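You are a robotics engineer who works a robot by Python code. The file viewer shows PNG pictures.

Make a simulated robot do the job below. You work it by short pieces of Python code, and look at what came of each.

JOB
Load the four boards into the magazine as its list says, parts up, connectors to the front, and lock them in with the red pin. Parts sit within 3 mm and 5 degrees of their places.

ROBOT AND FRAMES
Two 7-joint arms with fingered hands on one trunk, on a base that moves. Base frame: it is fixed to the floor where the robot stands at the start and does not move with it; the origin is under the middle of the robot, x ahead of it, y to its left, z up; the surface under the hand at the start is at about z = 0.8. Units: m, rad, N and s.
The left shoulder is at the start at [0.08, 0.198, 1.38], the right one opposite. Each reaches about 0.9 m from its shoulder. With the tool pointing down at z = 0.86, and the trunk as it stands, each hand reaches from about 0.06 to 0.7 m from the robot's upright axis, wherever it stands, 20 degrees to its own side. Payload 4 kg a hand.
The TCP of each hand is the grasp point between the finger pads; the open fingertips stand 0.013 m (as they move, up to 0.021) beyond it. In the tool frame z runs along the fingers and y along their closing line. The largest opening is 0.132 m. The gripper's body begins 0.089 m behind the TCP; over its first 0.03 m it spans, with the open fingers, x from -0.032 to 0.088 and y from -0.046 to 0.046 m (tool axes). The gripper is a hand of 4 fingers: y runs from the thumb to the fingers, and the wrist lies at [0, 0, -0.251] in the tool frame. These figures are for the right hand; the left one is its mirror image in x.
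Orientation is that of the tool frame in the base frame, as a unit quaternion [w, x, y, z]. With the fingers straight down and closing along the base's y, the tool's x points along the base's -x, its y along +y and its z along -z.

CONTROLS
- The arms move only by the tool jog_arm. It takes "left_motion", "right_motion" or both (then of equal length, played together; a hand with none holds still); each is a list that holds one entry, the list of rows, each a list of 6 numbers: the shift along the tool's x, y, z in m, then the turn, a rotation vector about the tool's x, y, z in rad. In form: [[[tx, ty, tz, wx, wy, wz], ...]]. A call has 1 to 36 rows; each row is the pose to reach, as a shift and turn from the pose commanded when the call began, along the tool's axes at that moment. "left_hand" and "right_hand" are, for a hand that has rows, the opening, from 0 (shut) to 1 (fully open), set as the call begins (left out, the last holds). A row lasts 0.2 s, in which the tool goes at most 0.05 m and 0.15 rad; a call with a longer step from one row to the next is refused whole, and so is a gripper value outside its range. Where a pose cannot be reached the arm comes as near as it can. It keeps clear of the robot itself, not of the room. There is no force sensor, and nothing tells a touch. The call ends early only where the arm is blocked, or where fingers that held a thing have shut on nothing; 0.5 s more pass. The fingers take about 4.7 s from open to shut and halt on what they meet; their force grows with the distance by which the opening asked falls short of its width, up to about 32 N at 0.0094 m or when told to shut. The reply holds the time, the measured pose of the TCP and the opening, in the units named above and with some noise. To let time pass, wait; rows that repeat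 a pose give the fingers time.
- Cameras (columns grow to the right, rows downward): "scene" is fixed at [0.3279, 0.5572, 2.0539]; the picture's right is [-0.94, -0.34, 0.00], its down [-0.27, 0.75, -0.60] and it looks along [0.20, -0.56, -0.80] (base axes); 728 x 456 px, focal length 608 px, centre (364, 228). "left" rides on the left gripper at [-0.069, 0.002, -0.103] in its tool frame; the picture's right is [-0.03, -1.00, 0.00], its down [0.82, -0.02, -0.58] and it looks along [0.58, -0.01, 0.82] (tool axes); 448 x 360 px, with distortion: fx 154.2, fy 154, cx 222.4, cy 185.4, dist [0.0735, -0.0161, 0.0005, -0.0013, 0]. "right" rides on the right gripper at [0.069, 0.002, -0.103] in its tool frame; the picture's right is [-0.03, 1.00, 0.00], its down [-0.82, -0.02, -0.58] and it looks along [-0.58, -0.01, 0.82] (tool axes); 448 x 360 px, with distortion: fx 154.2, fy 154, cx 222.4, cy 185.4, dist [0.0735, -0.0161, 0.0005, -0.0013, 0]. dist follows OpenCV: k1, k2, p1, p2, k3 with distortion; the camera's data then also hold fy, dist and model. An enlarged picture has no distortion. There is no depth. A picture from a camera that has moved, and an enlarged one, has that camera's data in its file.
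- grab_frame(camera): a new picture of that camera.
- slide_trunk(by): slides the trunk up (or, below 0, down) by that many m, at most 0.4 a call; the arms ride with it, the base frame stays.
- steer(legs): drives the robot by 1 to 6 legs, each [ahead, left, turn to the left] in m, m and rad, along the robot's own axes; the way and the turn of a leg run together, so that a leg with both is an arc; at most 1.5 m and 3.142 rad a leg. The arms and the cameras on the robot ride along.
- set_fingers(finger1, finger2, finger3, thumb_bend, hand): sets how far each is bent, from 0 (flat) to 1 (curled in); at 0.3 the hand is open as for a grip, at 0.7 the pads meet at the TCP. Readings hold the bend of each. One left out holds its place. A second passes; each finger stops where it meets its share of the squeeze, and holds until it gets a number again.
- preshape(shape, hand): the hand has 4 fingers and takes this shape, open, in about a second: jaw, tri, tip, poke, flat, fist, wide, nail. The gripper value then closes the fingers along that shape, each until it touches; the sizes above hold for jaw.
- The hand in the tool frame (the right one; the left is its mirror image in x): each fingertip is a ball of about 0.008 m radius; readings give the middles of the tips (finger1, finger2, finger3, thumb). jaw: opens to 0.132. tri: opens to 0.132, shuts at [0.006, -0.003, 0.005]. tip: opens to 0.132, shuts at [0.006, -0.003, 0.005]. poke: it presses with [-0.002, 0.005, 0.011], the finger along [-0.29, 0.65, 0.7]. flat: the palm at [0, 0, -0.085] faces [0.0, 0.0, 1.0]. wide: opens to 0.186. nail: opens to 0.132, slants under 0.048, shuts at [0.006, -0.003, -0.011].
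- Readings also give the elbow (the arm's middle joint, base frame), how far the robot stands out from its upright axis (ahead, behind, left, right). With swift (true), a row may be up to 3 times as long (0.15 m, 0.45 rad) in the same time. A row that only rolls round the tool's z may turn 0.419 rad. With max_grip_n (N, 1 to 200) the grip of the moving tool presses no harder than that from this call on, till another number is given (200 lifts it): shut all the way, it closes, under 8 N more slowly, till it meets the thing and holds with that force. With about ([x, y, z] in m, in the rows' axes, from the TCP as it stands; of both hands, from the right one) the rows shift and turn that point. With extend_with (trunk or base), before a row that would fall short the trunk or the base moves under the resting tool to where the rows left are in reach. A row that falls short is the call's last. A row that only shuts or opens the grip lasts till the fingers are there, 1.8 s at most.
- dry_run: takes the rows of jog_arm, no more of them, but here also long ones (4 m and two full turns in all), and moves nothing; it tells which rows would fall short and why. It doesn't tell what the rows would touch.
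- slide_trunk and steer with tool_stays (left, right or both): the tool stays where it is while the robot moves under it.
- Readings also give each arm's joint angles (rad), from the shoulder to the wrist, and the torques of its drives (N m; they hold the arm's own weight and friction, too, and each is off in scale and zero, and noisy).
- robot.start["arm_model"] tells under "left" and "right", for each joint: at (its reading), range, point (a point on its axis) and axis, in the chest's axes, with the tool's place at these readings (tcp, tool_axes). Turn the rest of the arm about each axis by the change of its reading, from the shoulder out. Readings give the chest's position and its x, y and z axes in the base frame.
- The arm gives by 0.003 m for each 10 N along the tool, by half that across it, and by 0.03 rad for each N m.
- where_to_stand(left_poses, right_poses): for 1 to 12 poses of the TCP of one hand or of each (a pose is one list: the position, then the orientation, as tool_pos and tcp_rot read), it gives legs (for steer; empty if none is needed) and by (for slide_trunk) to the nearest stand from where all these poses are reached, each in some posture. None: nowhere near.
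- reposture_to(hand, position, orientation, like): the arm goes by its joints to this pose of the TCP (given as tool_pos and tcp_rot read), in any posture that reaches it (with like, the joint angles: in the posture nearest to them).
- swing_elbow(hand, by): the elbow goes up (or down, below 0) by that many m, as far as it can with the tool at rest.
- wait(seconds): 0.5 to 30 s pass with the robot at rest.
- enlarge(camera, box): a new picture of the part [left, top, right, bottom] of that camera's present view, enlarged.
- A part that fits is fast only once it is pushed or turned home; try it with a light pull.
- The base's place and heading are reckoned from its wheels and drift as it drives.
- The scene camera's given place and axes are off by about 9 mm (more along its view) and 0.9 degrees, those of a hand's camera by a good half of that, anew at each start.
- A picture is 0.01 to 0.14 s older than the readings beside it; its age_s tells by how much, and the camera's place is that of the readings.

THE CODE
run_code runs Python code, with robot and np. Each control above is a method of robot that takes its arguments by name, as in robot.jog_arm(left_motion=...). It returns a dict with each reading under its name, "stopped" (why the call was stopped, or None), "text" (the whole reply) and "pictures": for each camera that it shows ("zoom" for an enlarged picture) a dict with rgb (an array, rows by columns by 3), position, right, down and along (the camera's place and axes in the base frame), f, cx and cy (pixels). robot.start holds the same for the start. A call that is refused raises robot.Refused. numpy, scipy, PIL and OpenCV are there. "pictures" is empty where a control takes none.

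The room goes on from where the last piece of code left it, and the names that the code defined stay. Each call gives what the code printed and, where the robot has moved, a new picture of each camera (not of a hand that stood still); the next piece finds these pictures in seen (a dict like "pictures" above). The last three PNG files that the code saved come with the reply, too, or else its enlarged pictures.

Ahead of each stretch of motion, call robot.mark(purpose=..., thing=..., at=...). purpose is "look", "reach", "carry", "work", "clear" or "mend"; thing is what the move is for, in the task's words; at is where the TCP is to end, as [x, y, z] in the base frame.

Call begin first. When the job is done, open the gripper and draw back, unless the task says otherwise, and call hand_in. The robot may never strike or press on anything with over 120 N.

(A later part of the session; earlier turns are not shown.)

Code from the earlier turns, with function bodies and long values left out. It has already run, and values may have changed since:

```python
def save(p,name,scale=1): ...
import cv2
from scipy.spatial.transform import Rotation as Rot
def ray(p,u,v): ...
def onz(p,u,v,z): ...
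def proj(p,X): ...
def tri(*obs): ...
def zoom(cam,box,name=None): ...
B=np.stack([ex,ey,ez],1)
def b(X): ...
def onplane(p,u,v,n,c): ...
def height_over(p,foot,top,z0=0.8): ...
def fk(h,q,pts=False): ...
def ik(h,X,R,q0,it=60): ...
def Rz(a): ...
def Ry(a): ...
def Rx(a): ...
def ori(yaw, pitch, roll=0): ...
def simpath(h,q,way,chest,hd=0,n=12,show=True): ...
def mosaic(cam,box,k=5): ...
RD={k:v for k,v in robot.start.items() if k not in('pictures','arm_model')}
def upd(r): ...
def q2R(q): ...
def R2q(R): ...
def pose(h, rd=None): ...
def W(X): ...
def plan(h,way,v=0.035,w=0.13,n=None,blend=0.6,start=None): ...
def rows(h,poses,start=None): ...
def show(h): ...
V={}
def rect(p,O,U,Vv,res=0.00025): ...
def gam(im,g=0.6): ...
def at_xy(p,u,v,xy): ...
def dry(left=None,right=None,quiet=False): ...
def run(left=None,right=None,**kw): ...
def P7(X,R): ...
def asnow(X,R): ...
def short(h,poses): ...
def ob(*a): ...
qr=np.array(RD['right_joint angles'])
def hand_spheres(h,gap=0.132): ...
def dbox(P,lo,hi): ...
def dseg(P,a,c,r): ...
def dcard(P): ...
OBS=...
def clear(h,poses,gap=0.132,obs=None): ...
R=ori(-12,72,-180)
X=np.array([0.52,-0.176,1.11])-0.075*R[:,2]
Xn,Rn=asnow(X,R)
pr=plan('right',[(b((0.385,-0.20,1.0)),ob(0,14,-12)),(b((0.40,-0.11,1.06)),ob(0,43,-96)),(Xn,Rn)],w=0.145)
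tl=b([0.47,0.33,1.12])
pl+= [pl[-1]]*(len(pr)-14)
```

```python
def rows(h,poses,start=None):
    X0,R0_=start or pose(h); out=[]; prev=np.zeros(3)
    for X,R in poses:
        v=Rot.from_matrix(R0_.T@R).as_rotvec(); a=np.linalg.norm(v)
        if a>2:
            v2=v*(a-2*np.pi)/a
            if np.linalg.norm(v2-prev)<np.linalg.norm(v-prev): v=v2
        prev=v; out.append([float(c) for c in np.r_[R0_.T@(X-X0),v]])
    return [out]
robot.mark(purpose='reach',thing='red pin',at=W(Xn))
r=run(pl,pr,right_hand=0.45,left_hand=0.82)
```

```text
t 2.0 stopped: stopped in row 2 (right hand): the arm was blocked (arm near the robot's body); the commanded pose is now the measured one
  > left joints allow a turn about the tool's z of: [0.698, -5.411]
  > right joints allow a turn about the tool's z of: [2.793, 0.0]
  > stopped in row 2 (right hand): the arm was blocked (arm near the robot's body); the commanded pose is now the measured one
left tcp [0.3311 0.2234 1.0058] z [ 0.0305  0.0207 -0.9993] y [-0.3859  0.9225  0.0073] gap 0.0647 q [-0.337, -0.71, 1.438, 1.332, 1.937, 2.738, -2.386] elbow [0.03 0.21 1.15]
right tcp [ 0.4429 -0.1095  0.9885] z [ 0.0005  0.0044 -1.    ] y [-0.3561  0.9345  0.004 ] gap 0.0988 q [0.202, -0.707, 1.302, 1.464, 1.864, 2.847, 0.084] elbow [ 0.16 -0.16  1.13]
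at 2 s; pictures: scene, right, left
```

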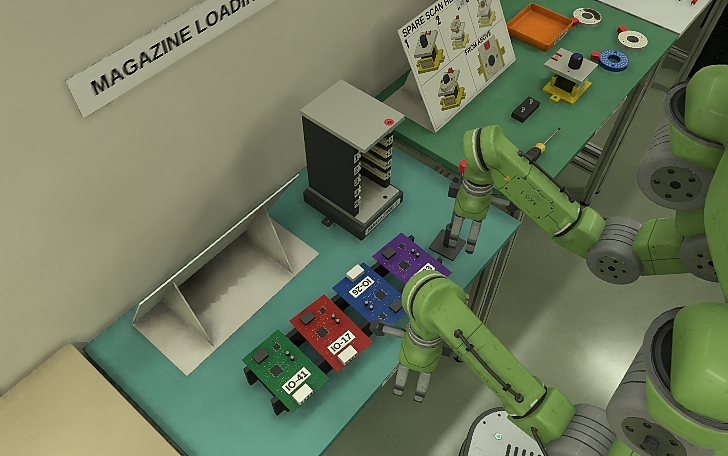

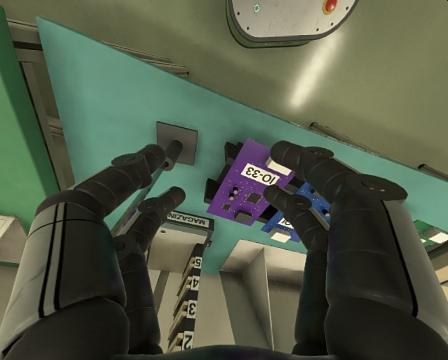

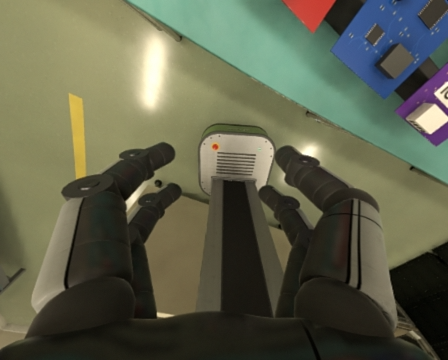

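```python
print(r['text'])
print(rows('right',pr)[0][:4])
z=zoom('scene',[480,50,728,300]); save(z,'a.png',1.5)
z=zoom('scene',[370,310,470,420]); save(z,'b.png',1.5)
```

```text
t: 2.0
left_tool_pos: [0.3882, 0.094, 1.0058]
left_tcp_rot: [0.018, -0.02, 1.0, 0.004]
left_finger_gap: 0.0647
left_shape: jaw
left_bend: [0.59, 0.59, 0.59, 0.39]
left_fingertips: [[-0.0186, 0.0256, 0.0072], [0.0179, 0.0251, 0.0076], [0.0177, -0.0254, 0.0069], [-0.0182, -0.0365, 0.0081]]
left_joint angles: [-0.337, -0.71, 1.438, 1.332, 1.937, 2.738, -2.386]
left_joint torques: [0.97, 5.72, 11.35, 5.06, -0.03, -0.01, 0.19]
left_elbow: [0.1034, 0.1863, 1.1462]
right_tool_pos: [0.377, -0.257, 0.9885]
right_tcp_rot: [0.001, -0.004, 1.0, 0.002]
right_finger_gap: 0.0988
right_shape: jaw
right_bend: [0.43, 0.43, 0.43, 0.38]
right_fingertips: [[0.0182, 0.0519, 0.0046], [-0.0181, 0.0518, 0.005], [-0.0183, -0.052, 0.0052], [0.0182, -0.0568, 0.0048]]
right_joint angles: [0.202, -0.707, 1.302, 1.464, 1.864, 2.847, 0.084]
right_joint torques: [0.12, 5.6, 10.74, 5.29, -0.08, -0.25, 0.1]
right_elbow: [0.0941, -0.2012, 1.1295]
left joints allow a turn about the tool's z of: [0.698, -5.411]
right joints allow a turn about the tool's z of: [2.793, 0.0]
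trunk travel left (down, up): [-0.79, 0.05]
robot x, y, heading: [-0.0025, -0.0027, 0.0]
stands out: [0.478, 0.275, 0.304, 0.333]
chest position: [0.0017, 0.0004, 1.3757]
chest axes: [[1.0, 0.0, -0.0012], [0.0, 1.0, 0.0004], [0.0012, -0.0004, 1.0]]
stopped in row 2 (right hand): the arm was blocked (arm near the robot's body); the commanded pose is now the measured one
[[-0.00047687768510302266, 0.0025929851315469304, -0.0012405655750033324, 0.003928724772850709, -0.01274354683181659, -0.006270243557314095], [-0.0030660194912089643, 0.020188047637370206, -0.004487506719318339, 0.012555417301109742, -0.08655526956643599, -0.06941180615683598], [-0.00662953397431085, 0.044272849322401636, -0.009255251768854025, 0.02842131600029163, -0.18741328812668565, -0.16377905620548205], [-0.009203765705795694, 0.0608710194150342, -0.014514100508106635, 0.06422324807074929, -0.25566282519300876, -0.27723116803720593]]
at 3 s; pictures: a.png, b.png
```

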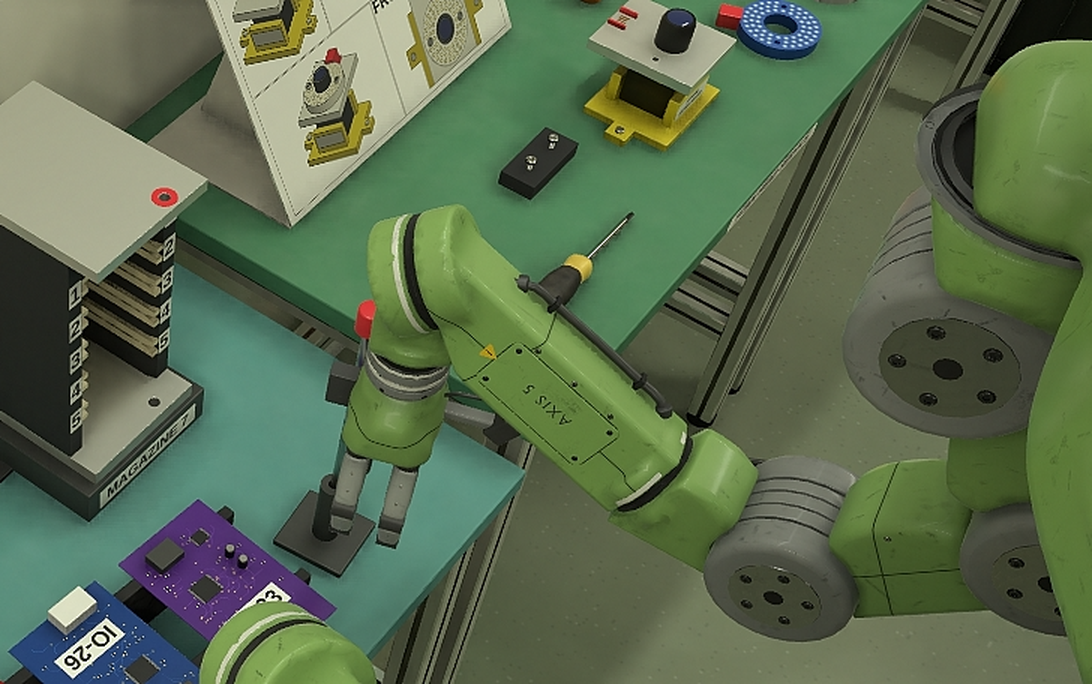

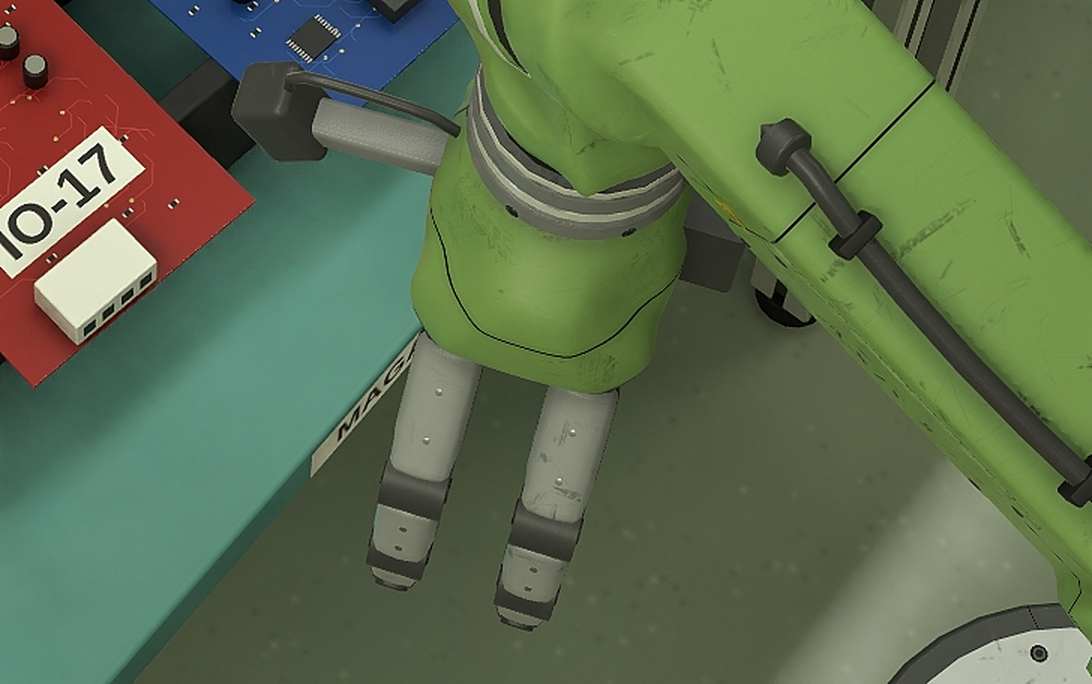

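```python
r=upd(robot.wait(seconds=0.5)); print(r['text'])
save(robot.grab_frame(camera='left')['pictures']['left'],'a.png',2)
save(robot.grab_frame(camera='right')['pictures']['right'],'b.png',2)
```

```text
t: 3.6
left_tool_pos: [0.3882, 0.0941, 1.0059]
left_tcp_rot: [0.018, -0.02, 1.0, 0.004]
left_finger_gap: 0.1063
left_shape: jaw
left_bend: [0.38, 0.38, 0.38, 0.38]
left_fingertips: [[-0.0185, 0.0614, 0.0056], [0.0177, 0.0611, 0.0046], [0.0173, -0.062, 0.0056], [-0.0178, -0.0625, 0.0053]]
left_joint angles: [-0.337, -0.71, 1.438, 1.332, 1.937, 2.738, -2.384]
left_joint torques: [0.99, 5.56, 11.45, 4.91, -0.09, 0.05, 0.11]
left_elbow: [0.1034, 0.1863, 1.1462]
right_tool_pos: [0.377, -0.2569, 0.9885]
right_tcp_rot: [0.001, -0.004, 1.0, 0.002]
right_finger_gap: 0.0586
right_shape: jaw
right_bend: [0.52, 0.52, 0.52, 0.52]
right_fingertips: [[0.0185, 0.0376, 0.0047], [-0.0174, 0.0375, 0.0053], [-0.0184, -0.0364, 0.0052], [0.0183, -0.0381, 0.006]]
right_joint angles: [0.202, -0.707, 1.302, 1.464, 1.864, 2.847, 0.084]
right_joint torques: [-0.11, 4.8, 11.2, 5.62, -0.12, -0.13, 0.09]
right_elbow: [0.0937, -0.1986, 1.1287]
trunk travel left (down, up): [-0.785, 0.055]
robot x, y, heading: [-0.0025, -0.0027, 0.0]
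stands out: [0.478, 0.275, 0.304, 0.328]
chest position: [0.0016, 0.0005, 1.3757]
chest axes: [[1.0, 0.0, -0.0011], [0.0, 1.0, 0.0003], [0.0011, -0.0003, 1.0]]
at 4 s; pictures: scene, right, left, a.png, b.png
```

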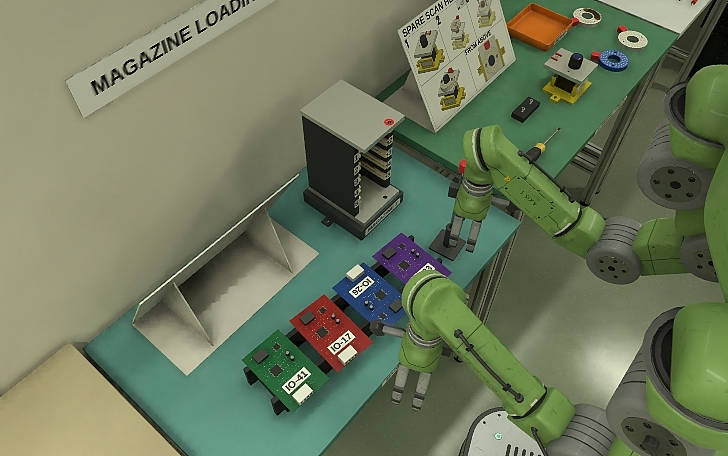

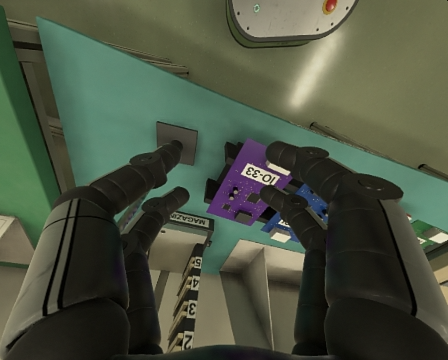

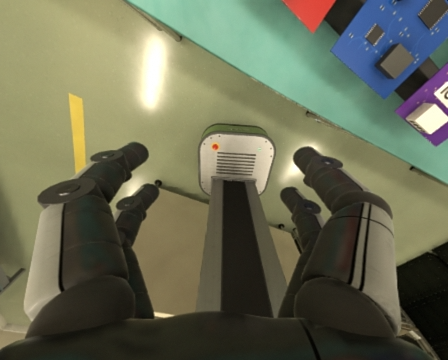

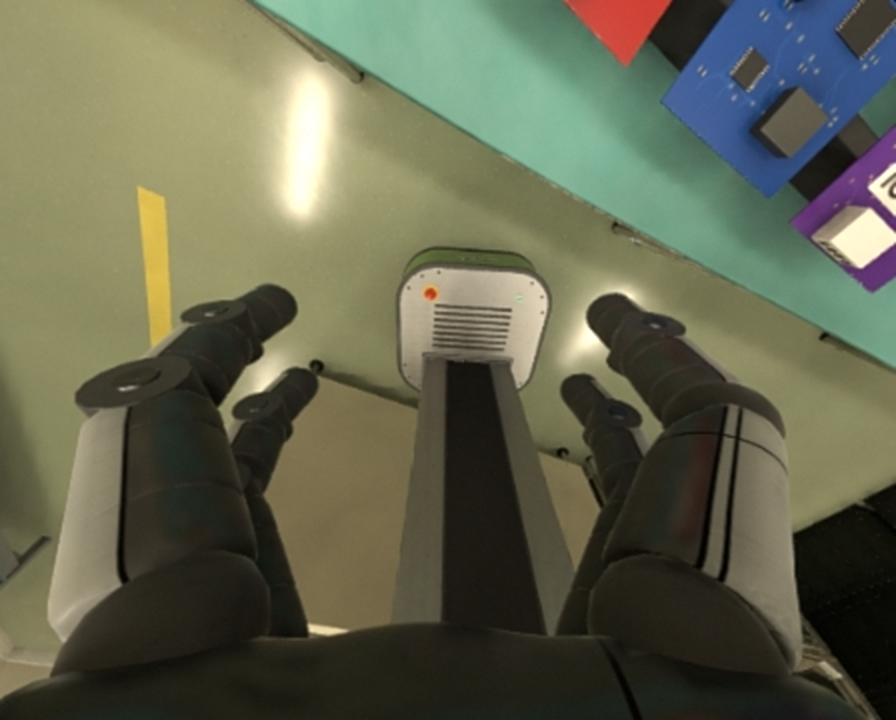

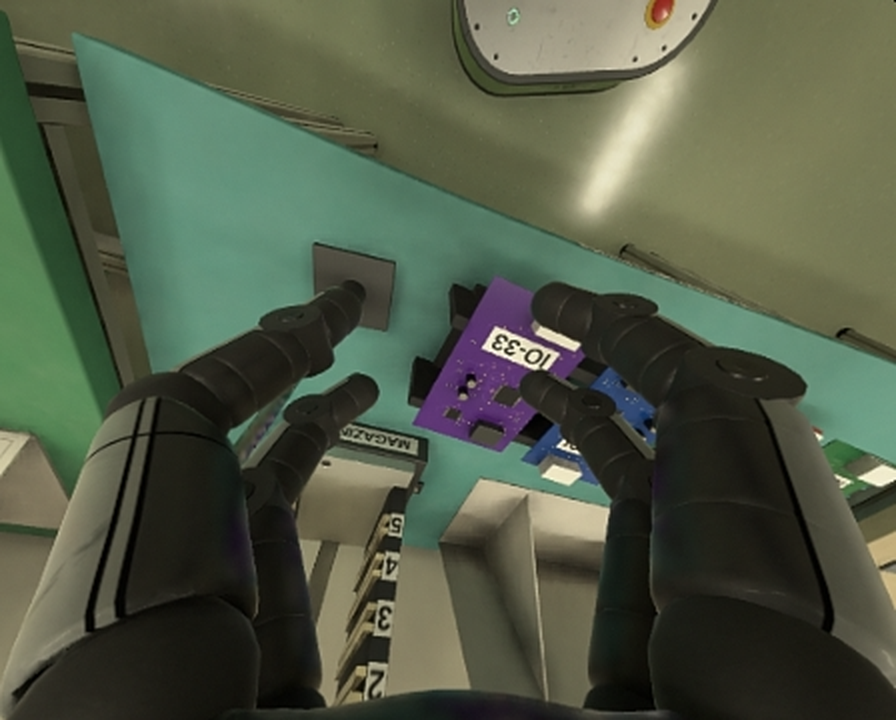

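```python
pr=plan('right',[(b((0.385,-0.25,0.975)),ob(0,22,0)),(b((0.40,-0.13,1.04)),ob(0,47,-85)),(Xn,Rn)],w=0.145,blend=0.4)
pl=plan('left',[(b((0.42,0.15,1.02)),ob(6,12,0)),(tl,ob(15,20,0))],n=14); pl+= [pl[-1]]*(len(pr)-14)
print(len(pr)); clear('right',pr,0.06); print(np.round(rows('right',pr)[0][:3],4))
r=run(pl,pr)
```

```text
27
right {'pin': (0.033, 0), 'card': (0.321, 9), 'wall': (0.481, 0), 'bench': (0.154, 3), 'mag': (0.201, 0), 'rack': (0.072, 3)}
[[-0.0008  0.0007  0.0014  0.0006 -0.0395  0.0007]
 [-0.0036  0.003   0.0061  0.0025 -0.1711  0.0032]
 [-0.0066  0.0058  0.0109  0.0058 -0.3119  0.0026]]
t 9.9 stopped: None
  > left joints allow a turn about the tool's z of: [0.349, -5.934]
  > right joints allow a turn about the tool's z of: [4.189, -1.92]
left tcp [0.3229 0.4731 1.1204] z [ 0.2784  0.194  -0.9407] y [-0.5779  0.8161 -0.0027] gap 0.1063 q [0.353, -0.539, 1.576, 1.29, 2.105, 2.609, -2.714] elbow [0.06 0.26 1.17]
right tcp [0.4029 0.1244 1.1339] z [ 0.8739  0.3755 -0.3087] y [ 0.3954 -0.9185  0.002 ] gap 0.0587 q [-1.018, -0.876, 0.873, 2.075, 1.738, 1.471, -1.129] elbow [ 0.13 -0.25  1.1 ]
at 10 s; pictures: scene, right, left
```

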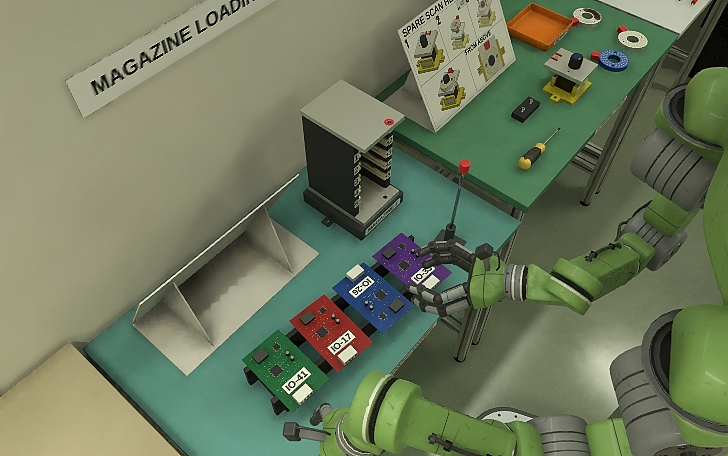

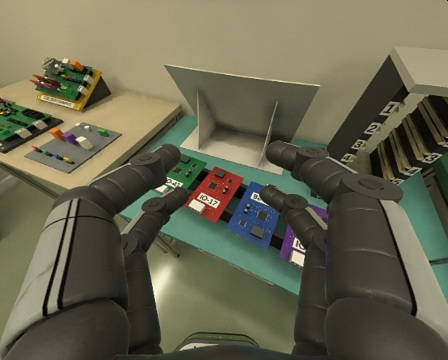

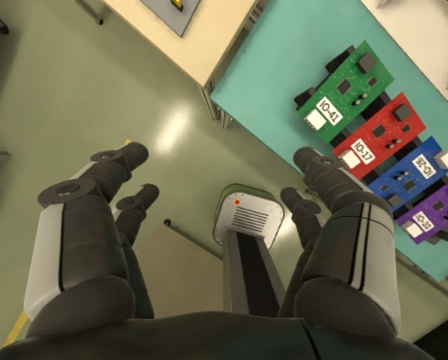

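```python
V['S1']=mosaic('scene',[225,70,540,430],5)
V['R1']=mosaic('right',[150,40,448,275],5)
V['L1']=mosaic('left',[285,0,448,255],5)
def crop(p,box,scale=1,g=1):
    x0,y0,x1,y1=[int(a) for a in box]; q=dict(p)
    M=np.array([[scale,0,-x0*scale],[0,scale,-y0*scale]],float)
    q['rgb']=gam(cv2.warpAffine(p['rgb'],M,(int((x1-x0)*scale),int((y1-y0)*scale)),flags=cv2.INTER_CUBIC),g)
    q['f']=p['f']*scale;q['cx']=(p['cx']-x0)*scale;q['cy']=(p['cy']-y0)*scale; return q
print({k:v['rgb'].shape for k,v in V.items()})
cpin=crop(V['S1'],(880,420,1570,1280),1.5,0.7); save(cpin,'a.png'); save(V['R1'],'b.png'); save(V['L1'],'c.png')
```

```text
{'R0': (1183, 1057, 3), 'L0': (659, 836, 3), 'S0': (1439, 1259, 3), 'S1': (1801, 1581, 3), 'R1': (1138, 1425, 3), 'L1': (1210, 769, 3)}
at 10 s; pictures: a.png, b.png, c.png
```

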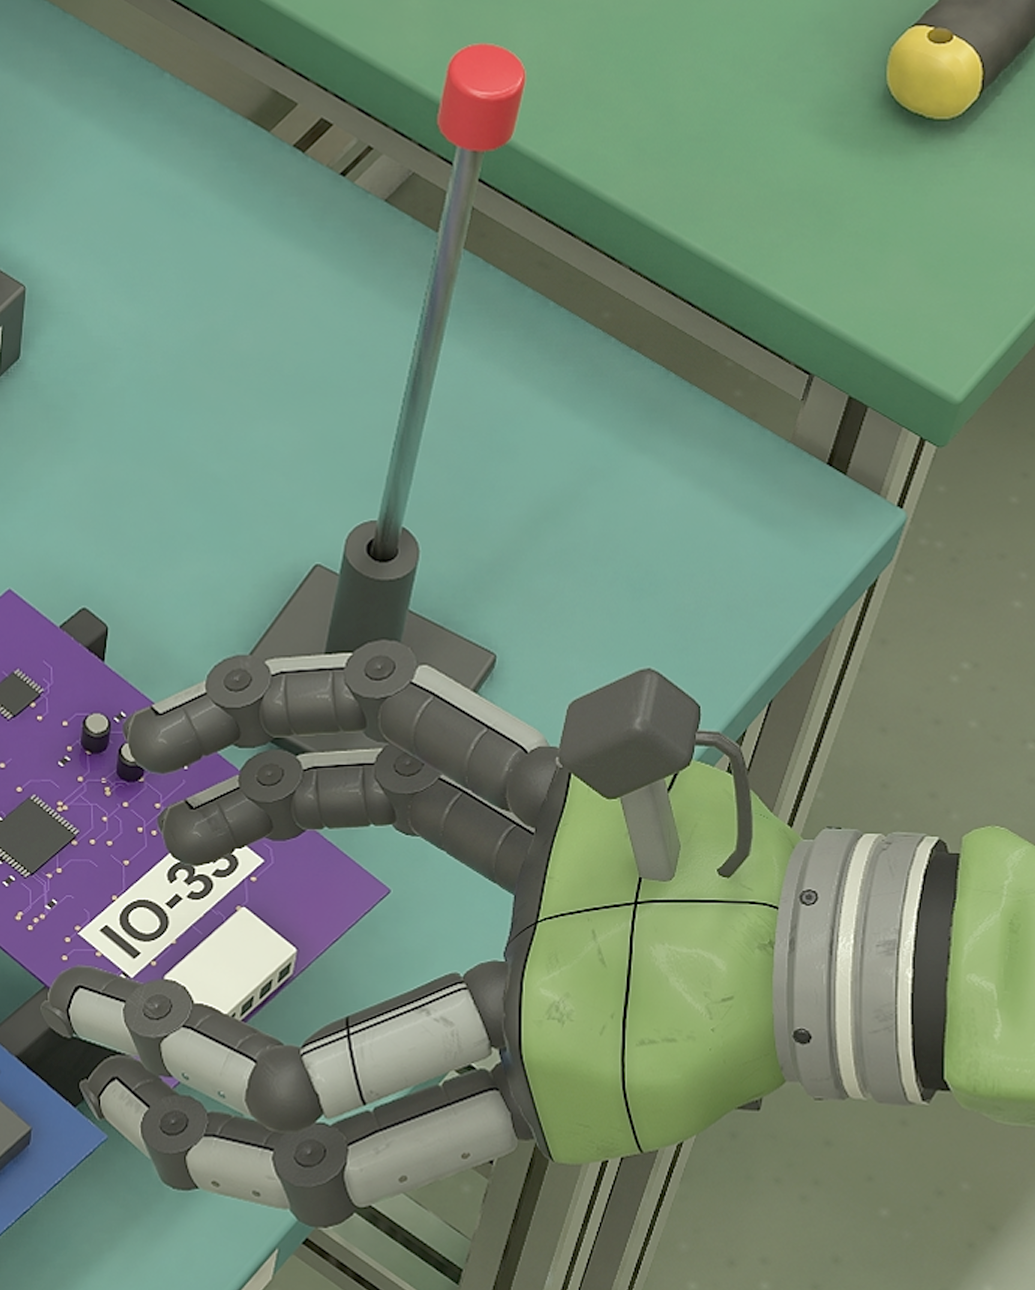

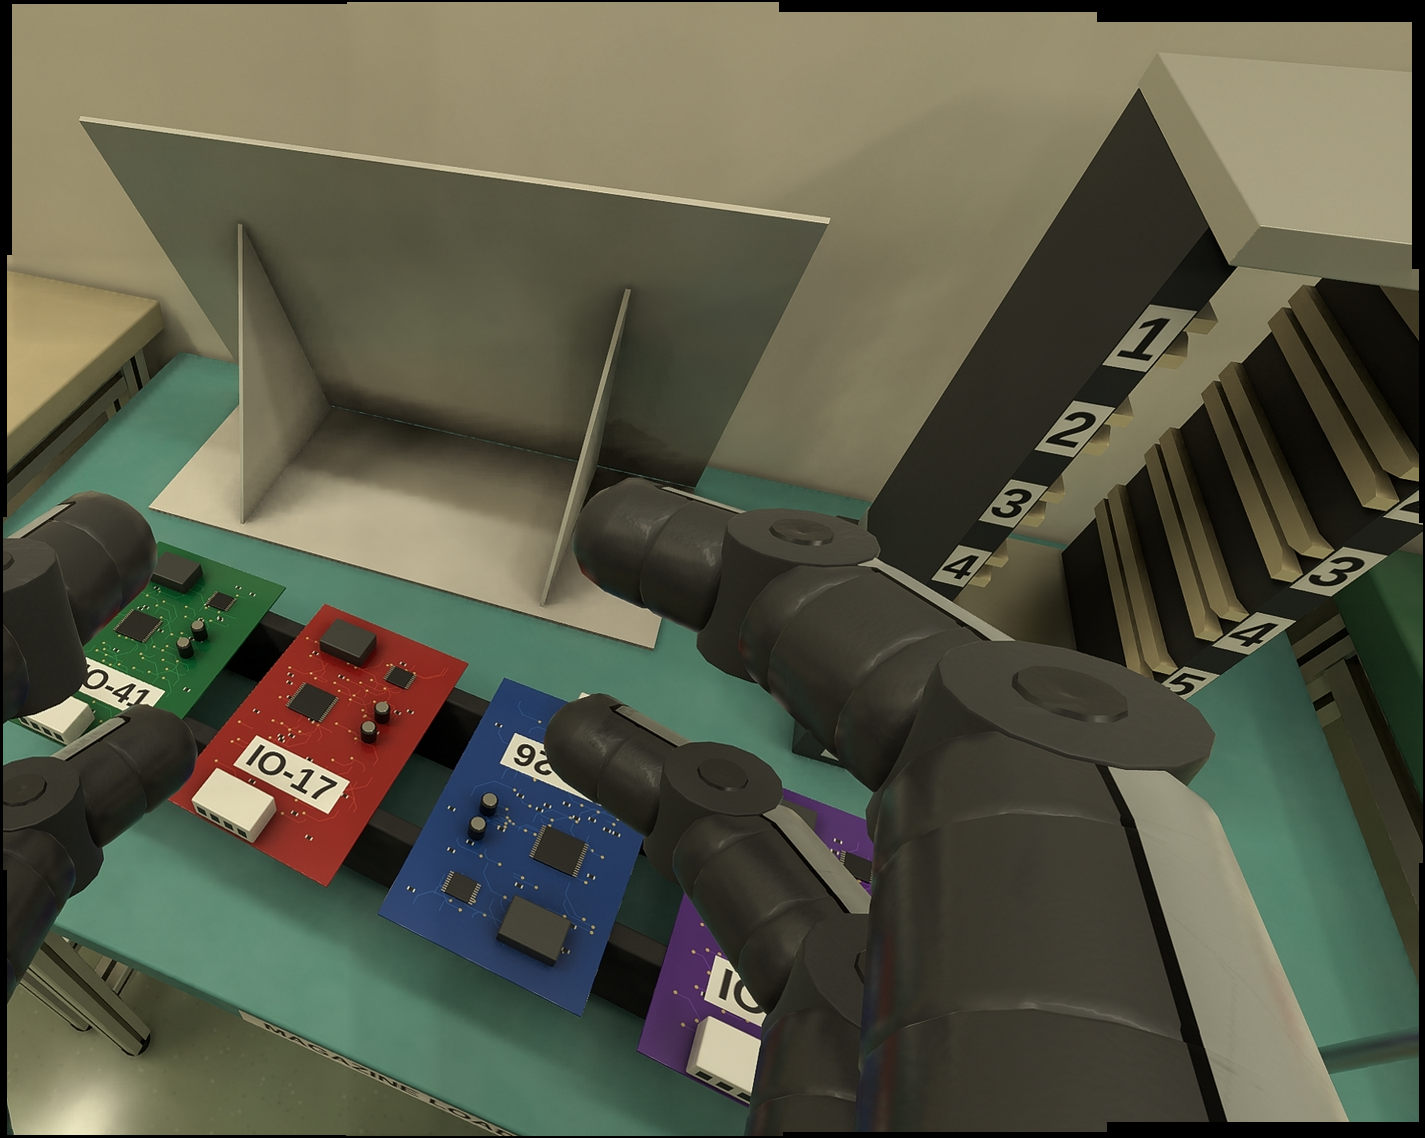

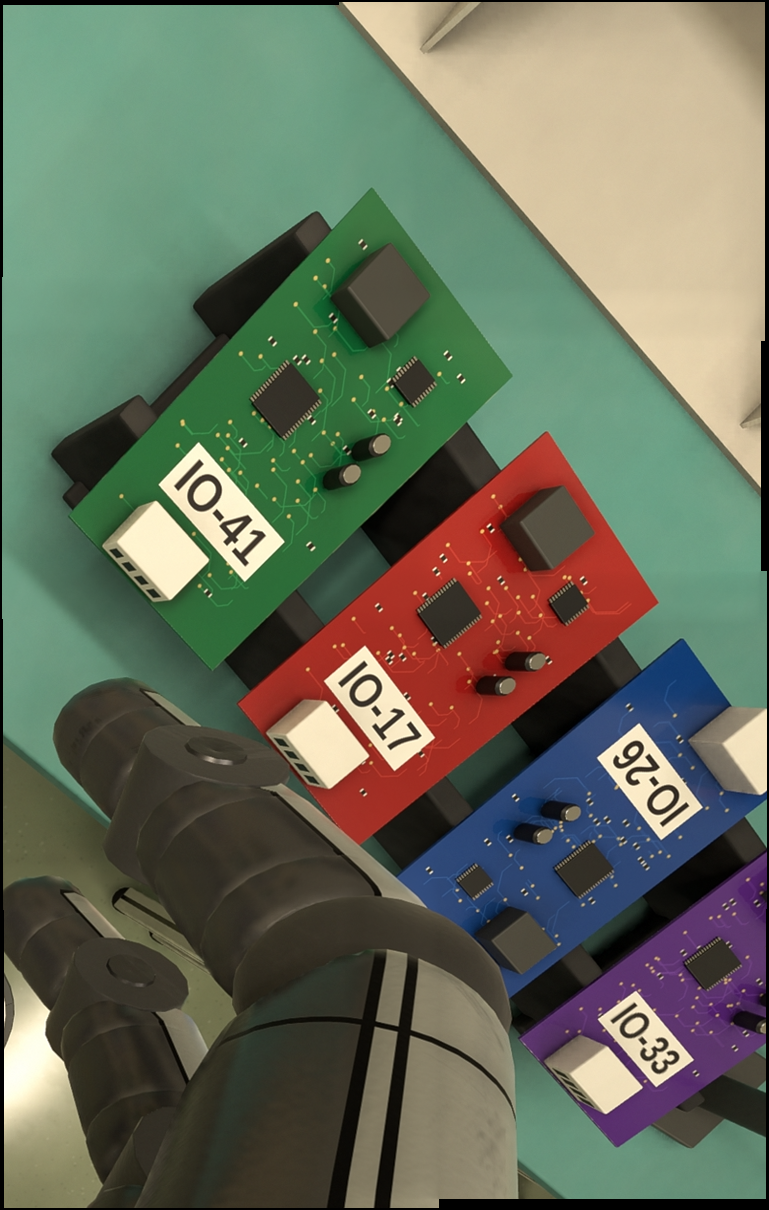

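```python
robot.mark(purpose='reach',thing='red pin',at=W((0.45,-0.161,1.133)))
r=upd(robot.steer(legs=[[0.049,-0.033,-0.618]])); print(r['stopped'],r['robot x, y, heading'],b(r['chest position'])); show('left');show('right')
```

```text
None [0.0345, -0.0445, -0.609] [ 0.0507 -0.0288  1.3722]
left tcp [0.5851 0.172  1.12  ] z [ 0.3422  0.0004 -0.9396] y [-0.0048  1.     -0.0013] gap 0.1063 q [0.351, -0.538, 1.576, 1.288, 2.103, 2.611, -2.714] elbow [0.25 0.15 1.17]
right tcp [ 0.4502 -0.1571  1.1347] z [ 0.9306 -0.1945 -0.31  ] y [-0.2035 -0.9791  0.0036] gap 0.0587 q [-1.018, -0.876, 0.873, 2.075, 1.74, 1.471, -1.129] elbow [ 0.01 -0.3   1.09]
at 12 s; pictures: scene, right, left
```

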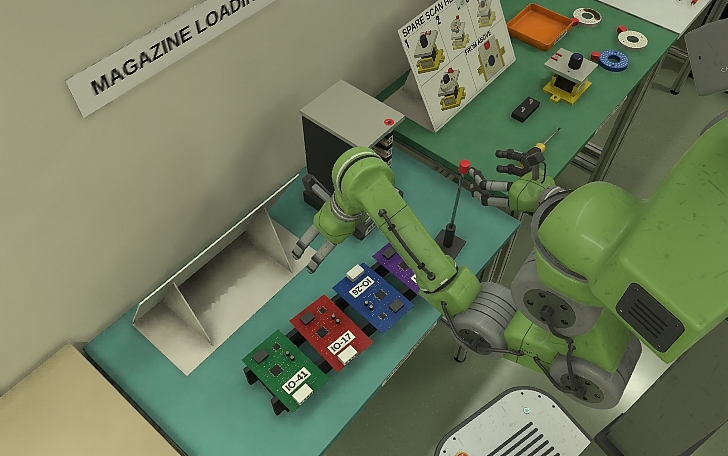

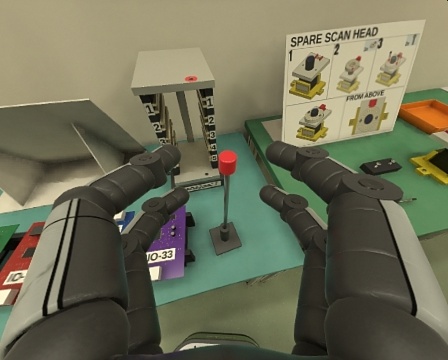

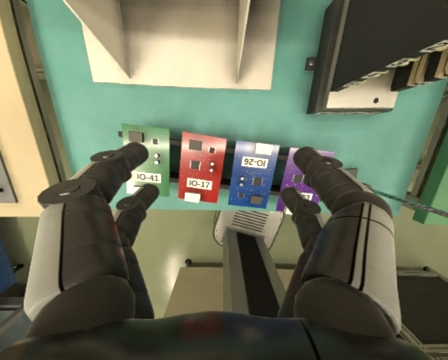

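```python
V['L2']=mosaic('left',[80,0,448,225],5)
V['R2']=mosaic('right',[120,40,275,290],6)
V['S2']=mosaic('scene',[280,130,560,285],5)
tl=np.array([0.875,0.25,1.19])
pl=plan('left',[((0.72,0.21,1.17),ori(0,24,0)),(tl,ori(0,28,0))],v=0.04)
clear('left',pl,0.106)
robot.mark(purpose='look',thing='the list of the magazine',at=W(tl))
r=run(pl)
V['L3']=mosaic('left',[90,90,420,300],5); save(V['L3'],'a.png')
```

```text
left {'pin': (0.273, 0), 'card': (0.08, 6), 'wall': (0.072, 10), 'bench': (0.3, 0), 'mag': (0.171, 1), 'rack': (0.215, 0)}
t 15.4 stopped: None
  > left joints allow a turn about the tool's z of: [0.698, -5.411]
left tcp [0.8762 0.2516 1.1924] z [ 0.4673  0.0011 -0.8841] y [0.     1.     0.0013] gap 0.1063 q [0.442, 0.922, 0.616, 0.518, 2.611, 1.916, -2.354] elbow [0.48 0.2  1.31]
at 15 s; pictures: scene, left, a.png
```

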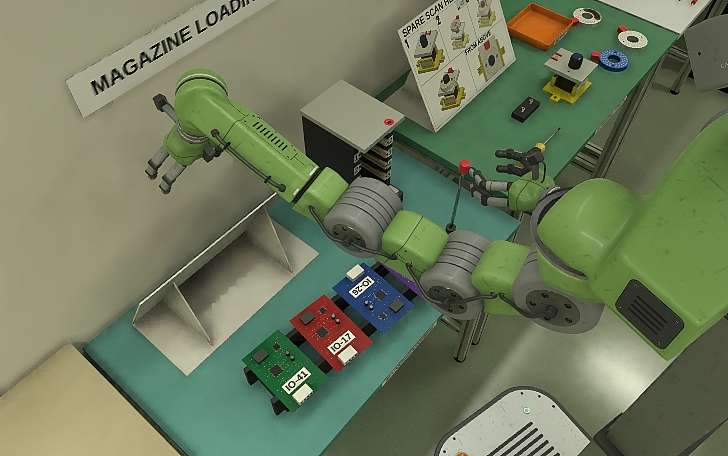

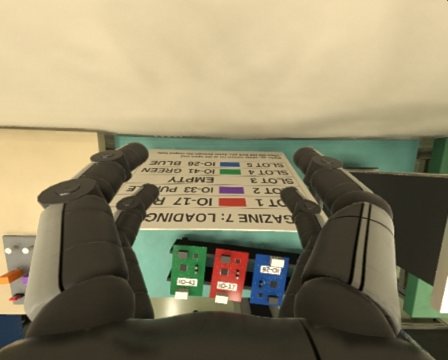

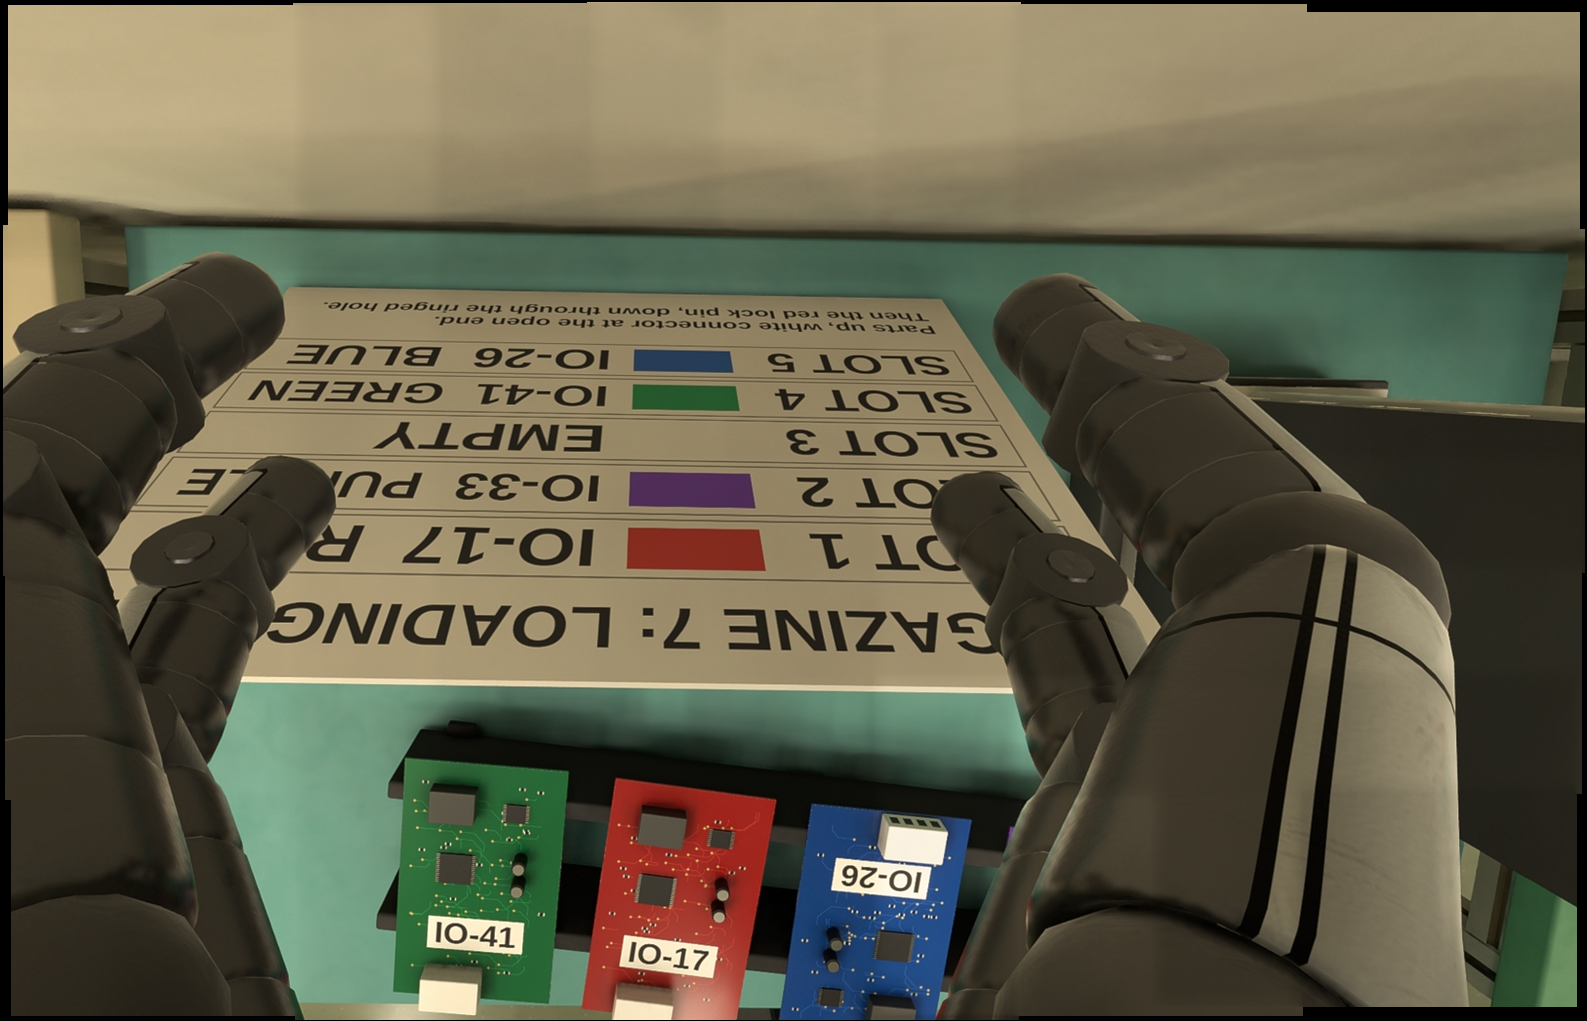

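```python
save(V['L2'],'a.png'); save(V['R2'],'b.png'); save(V['S1'],'c.png')
```

```text
at 15 s; pictures: a.png, b.png, c.png
```

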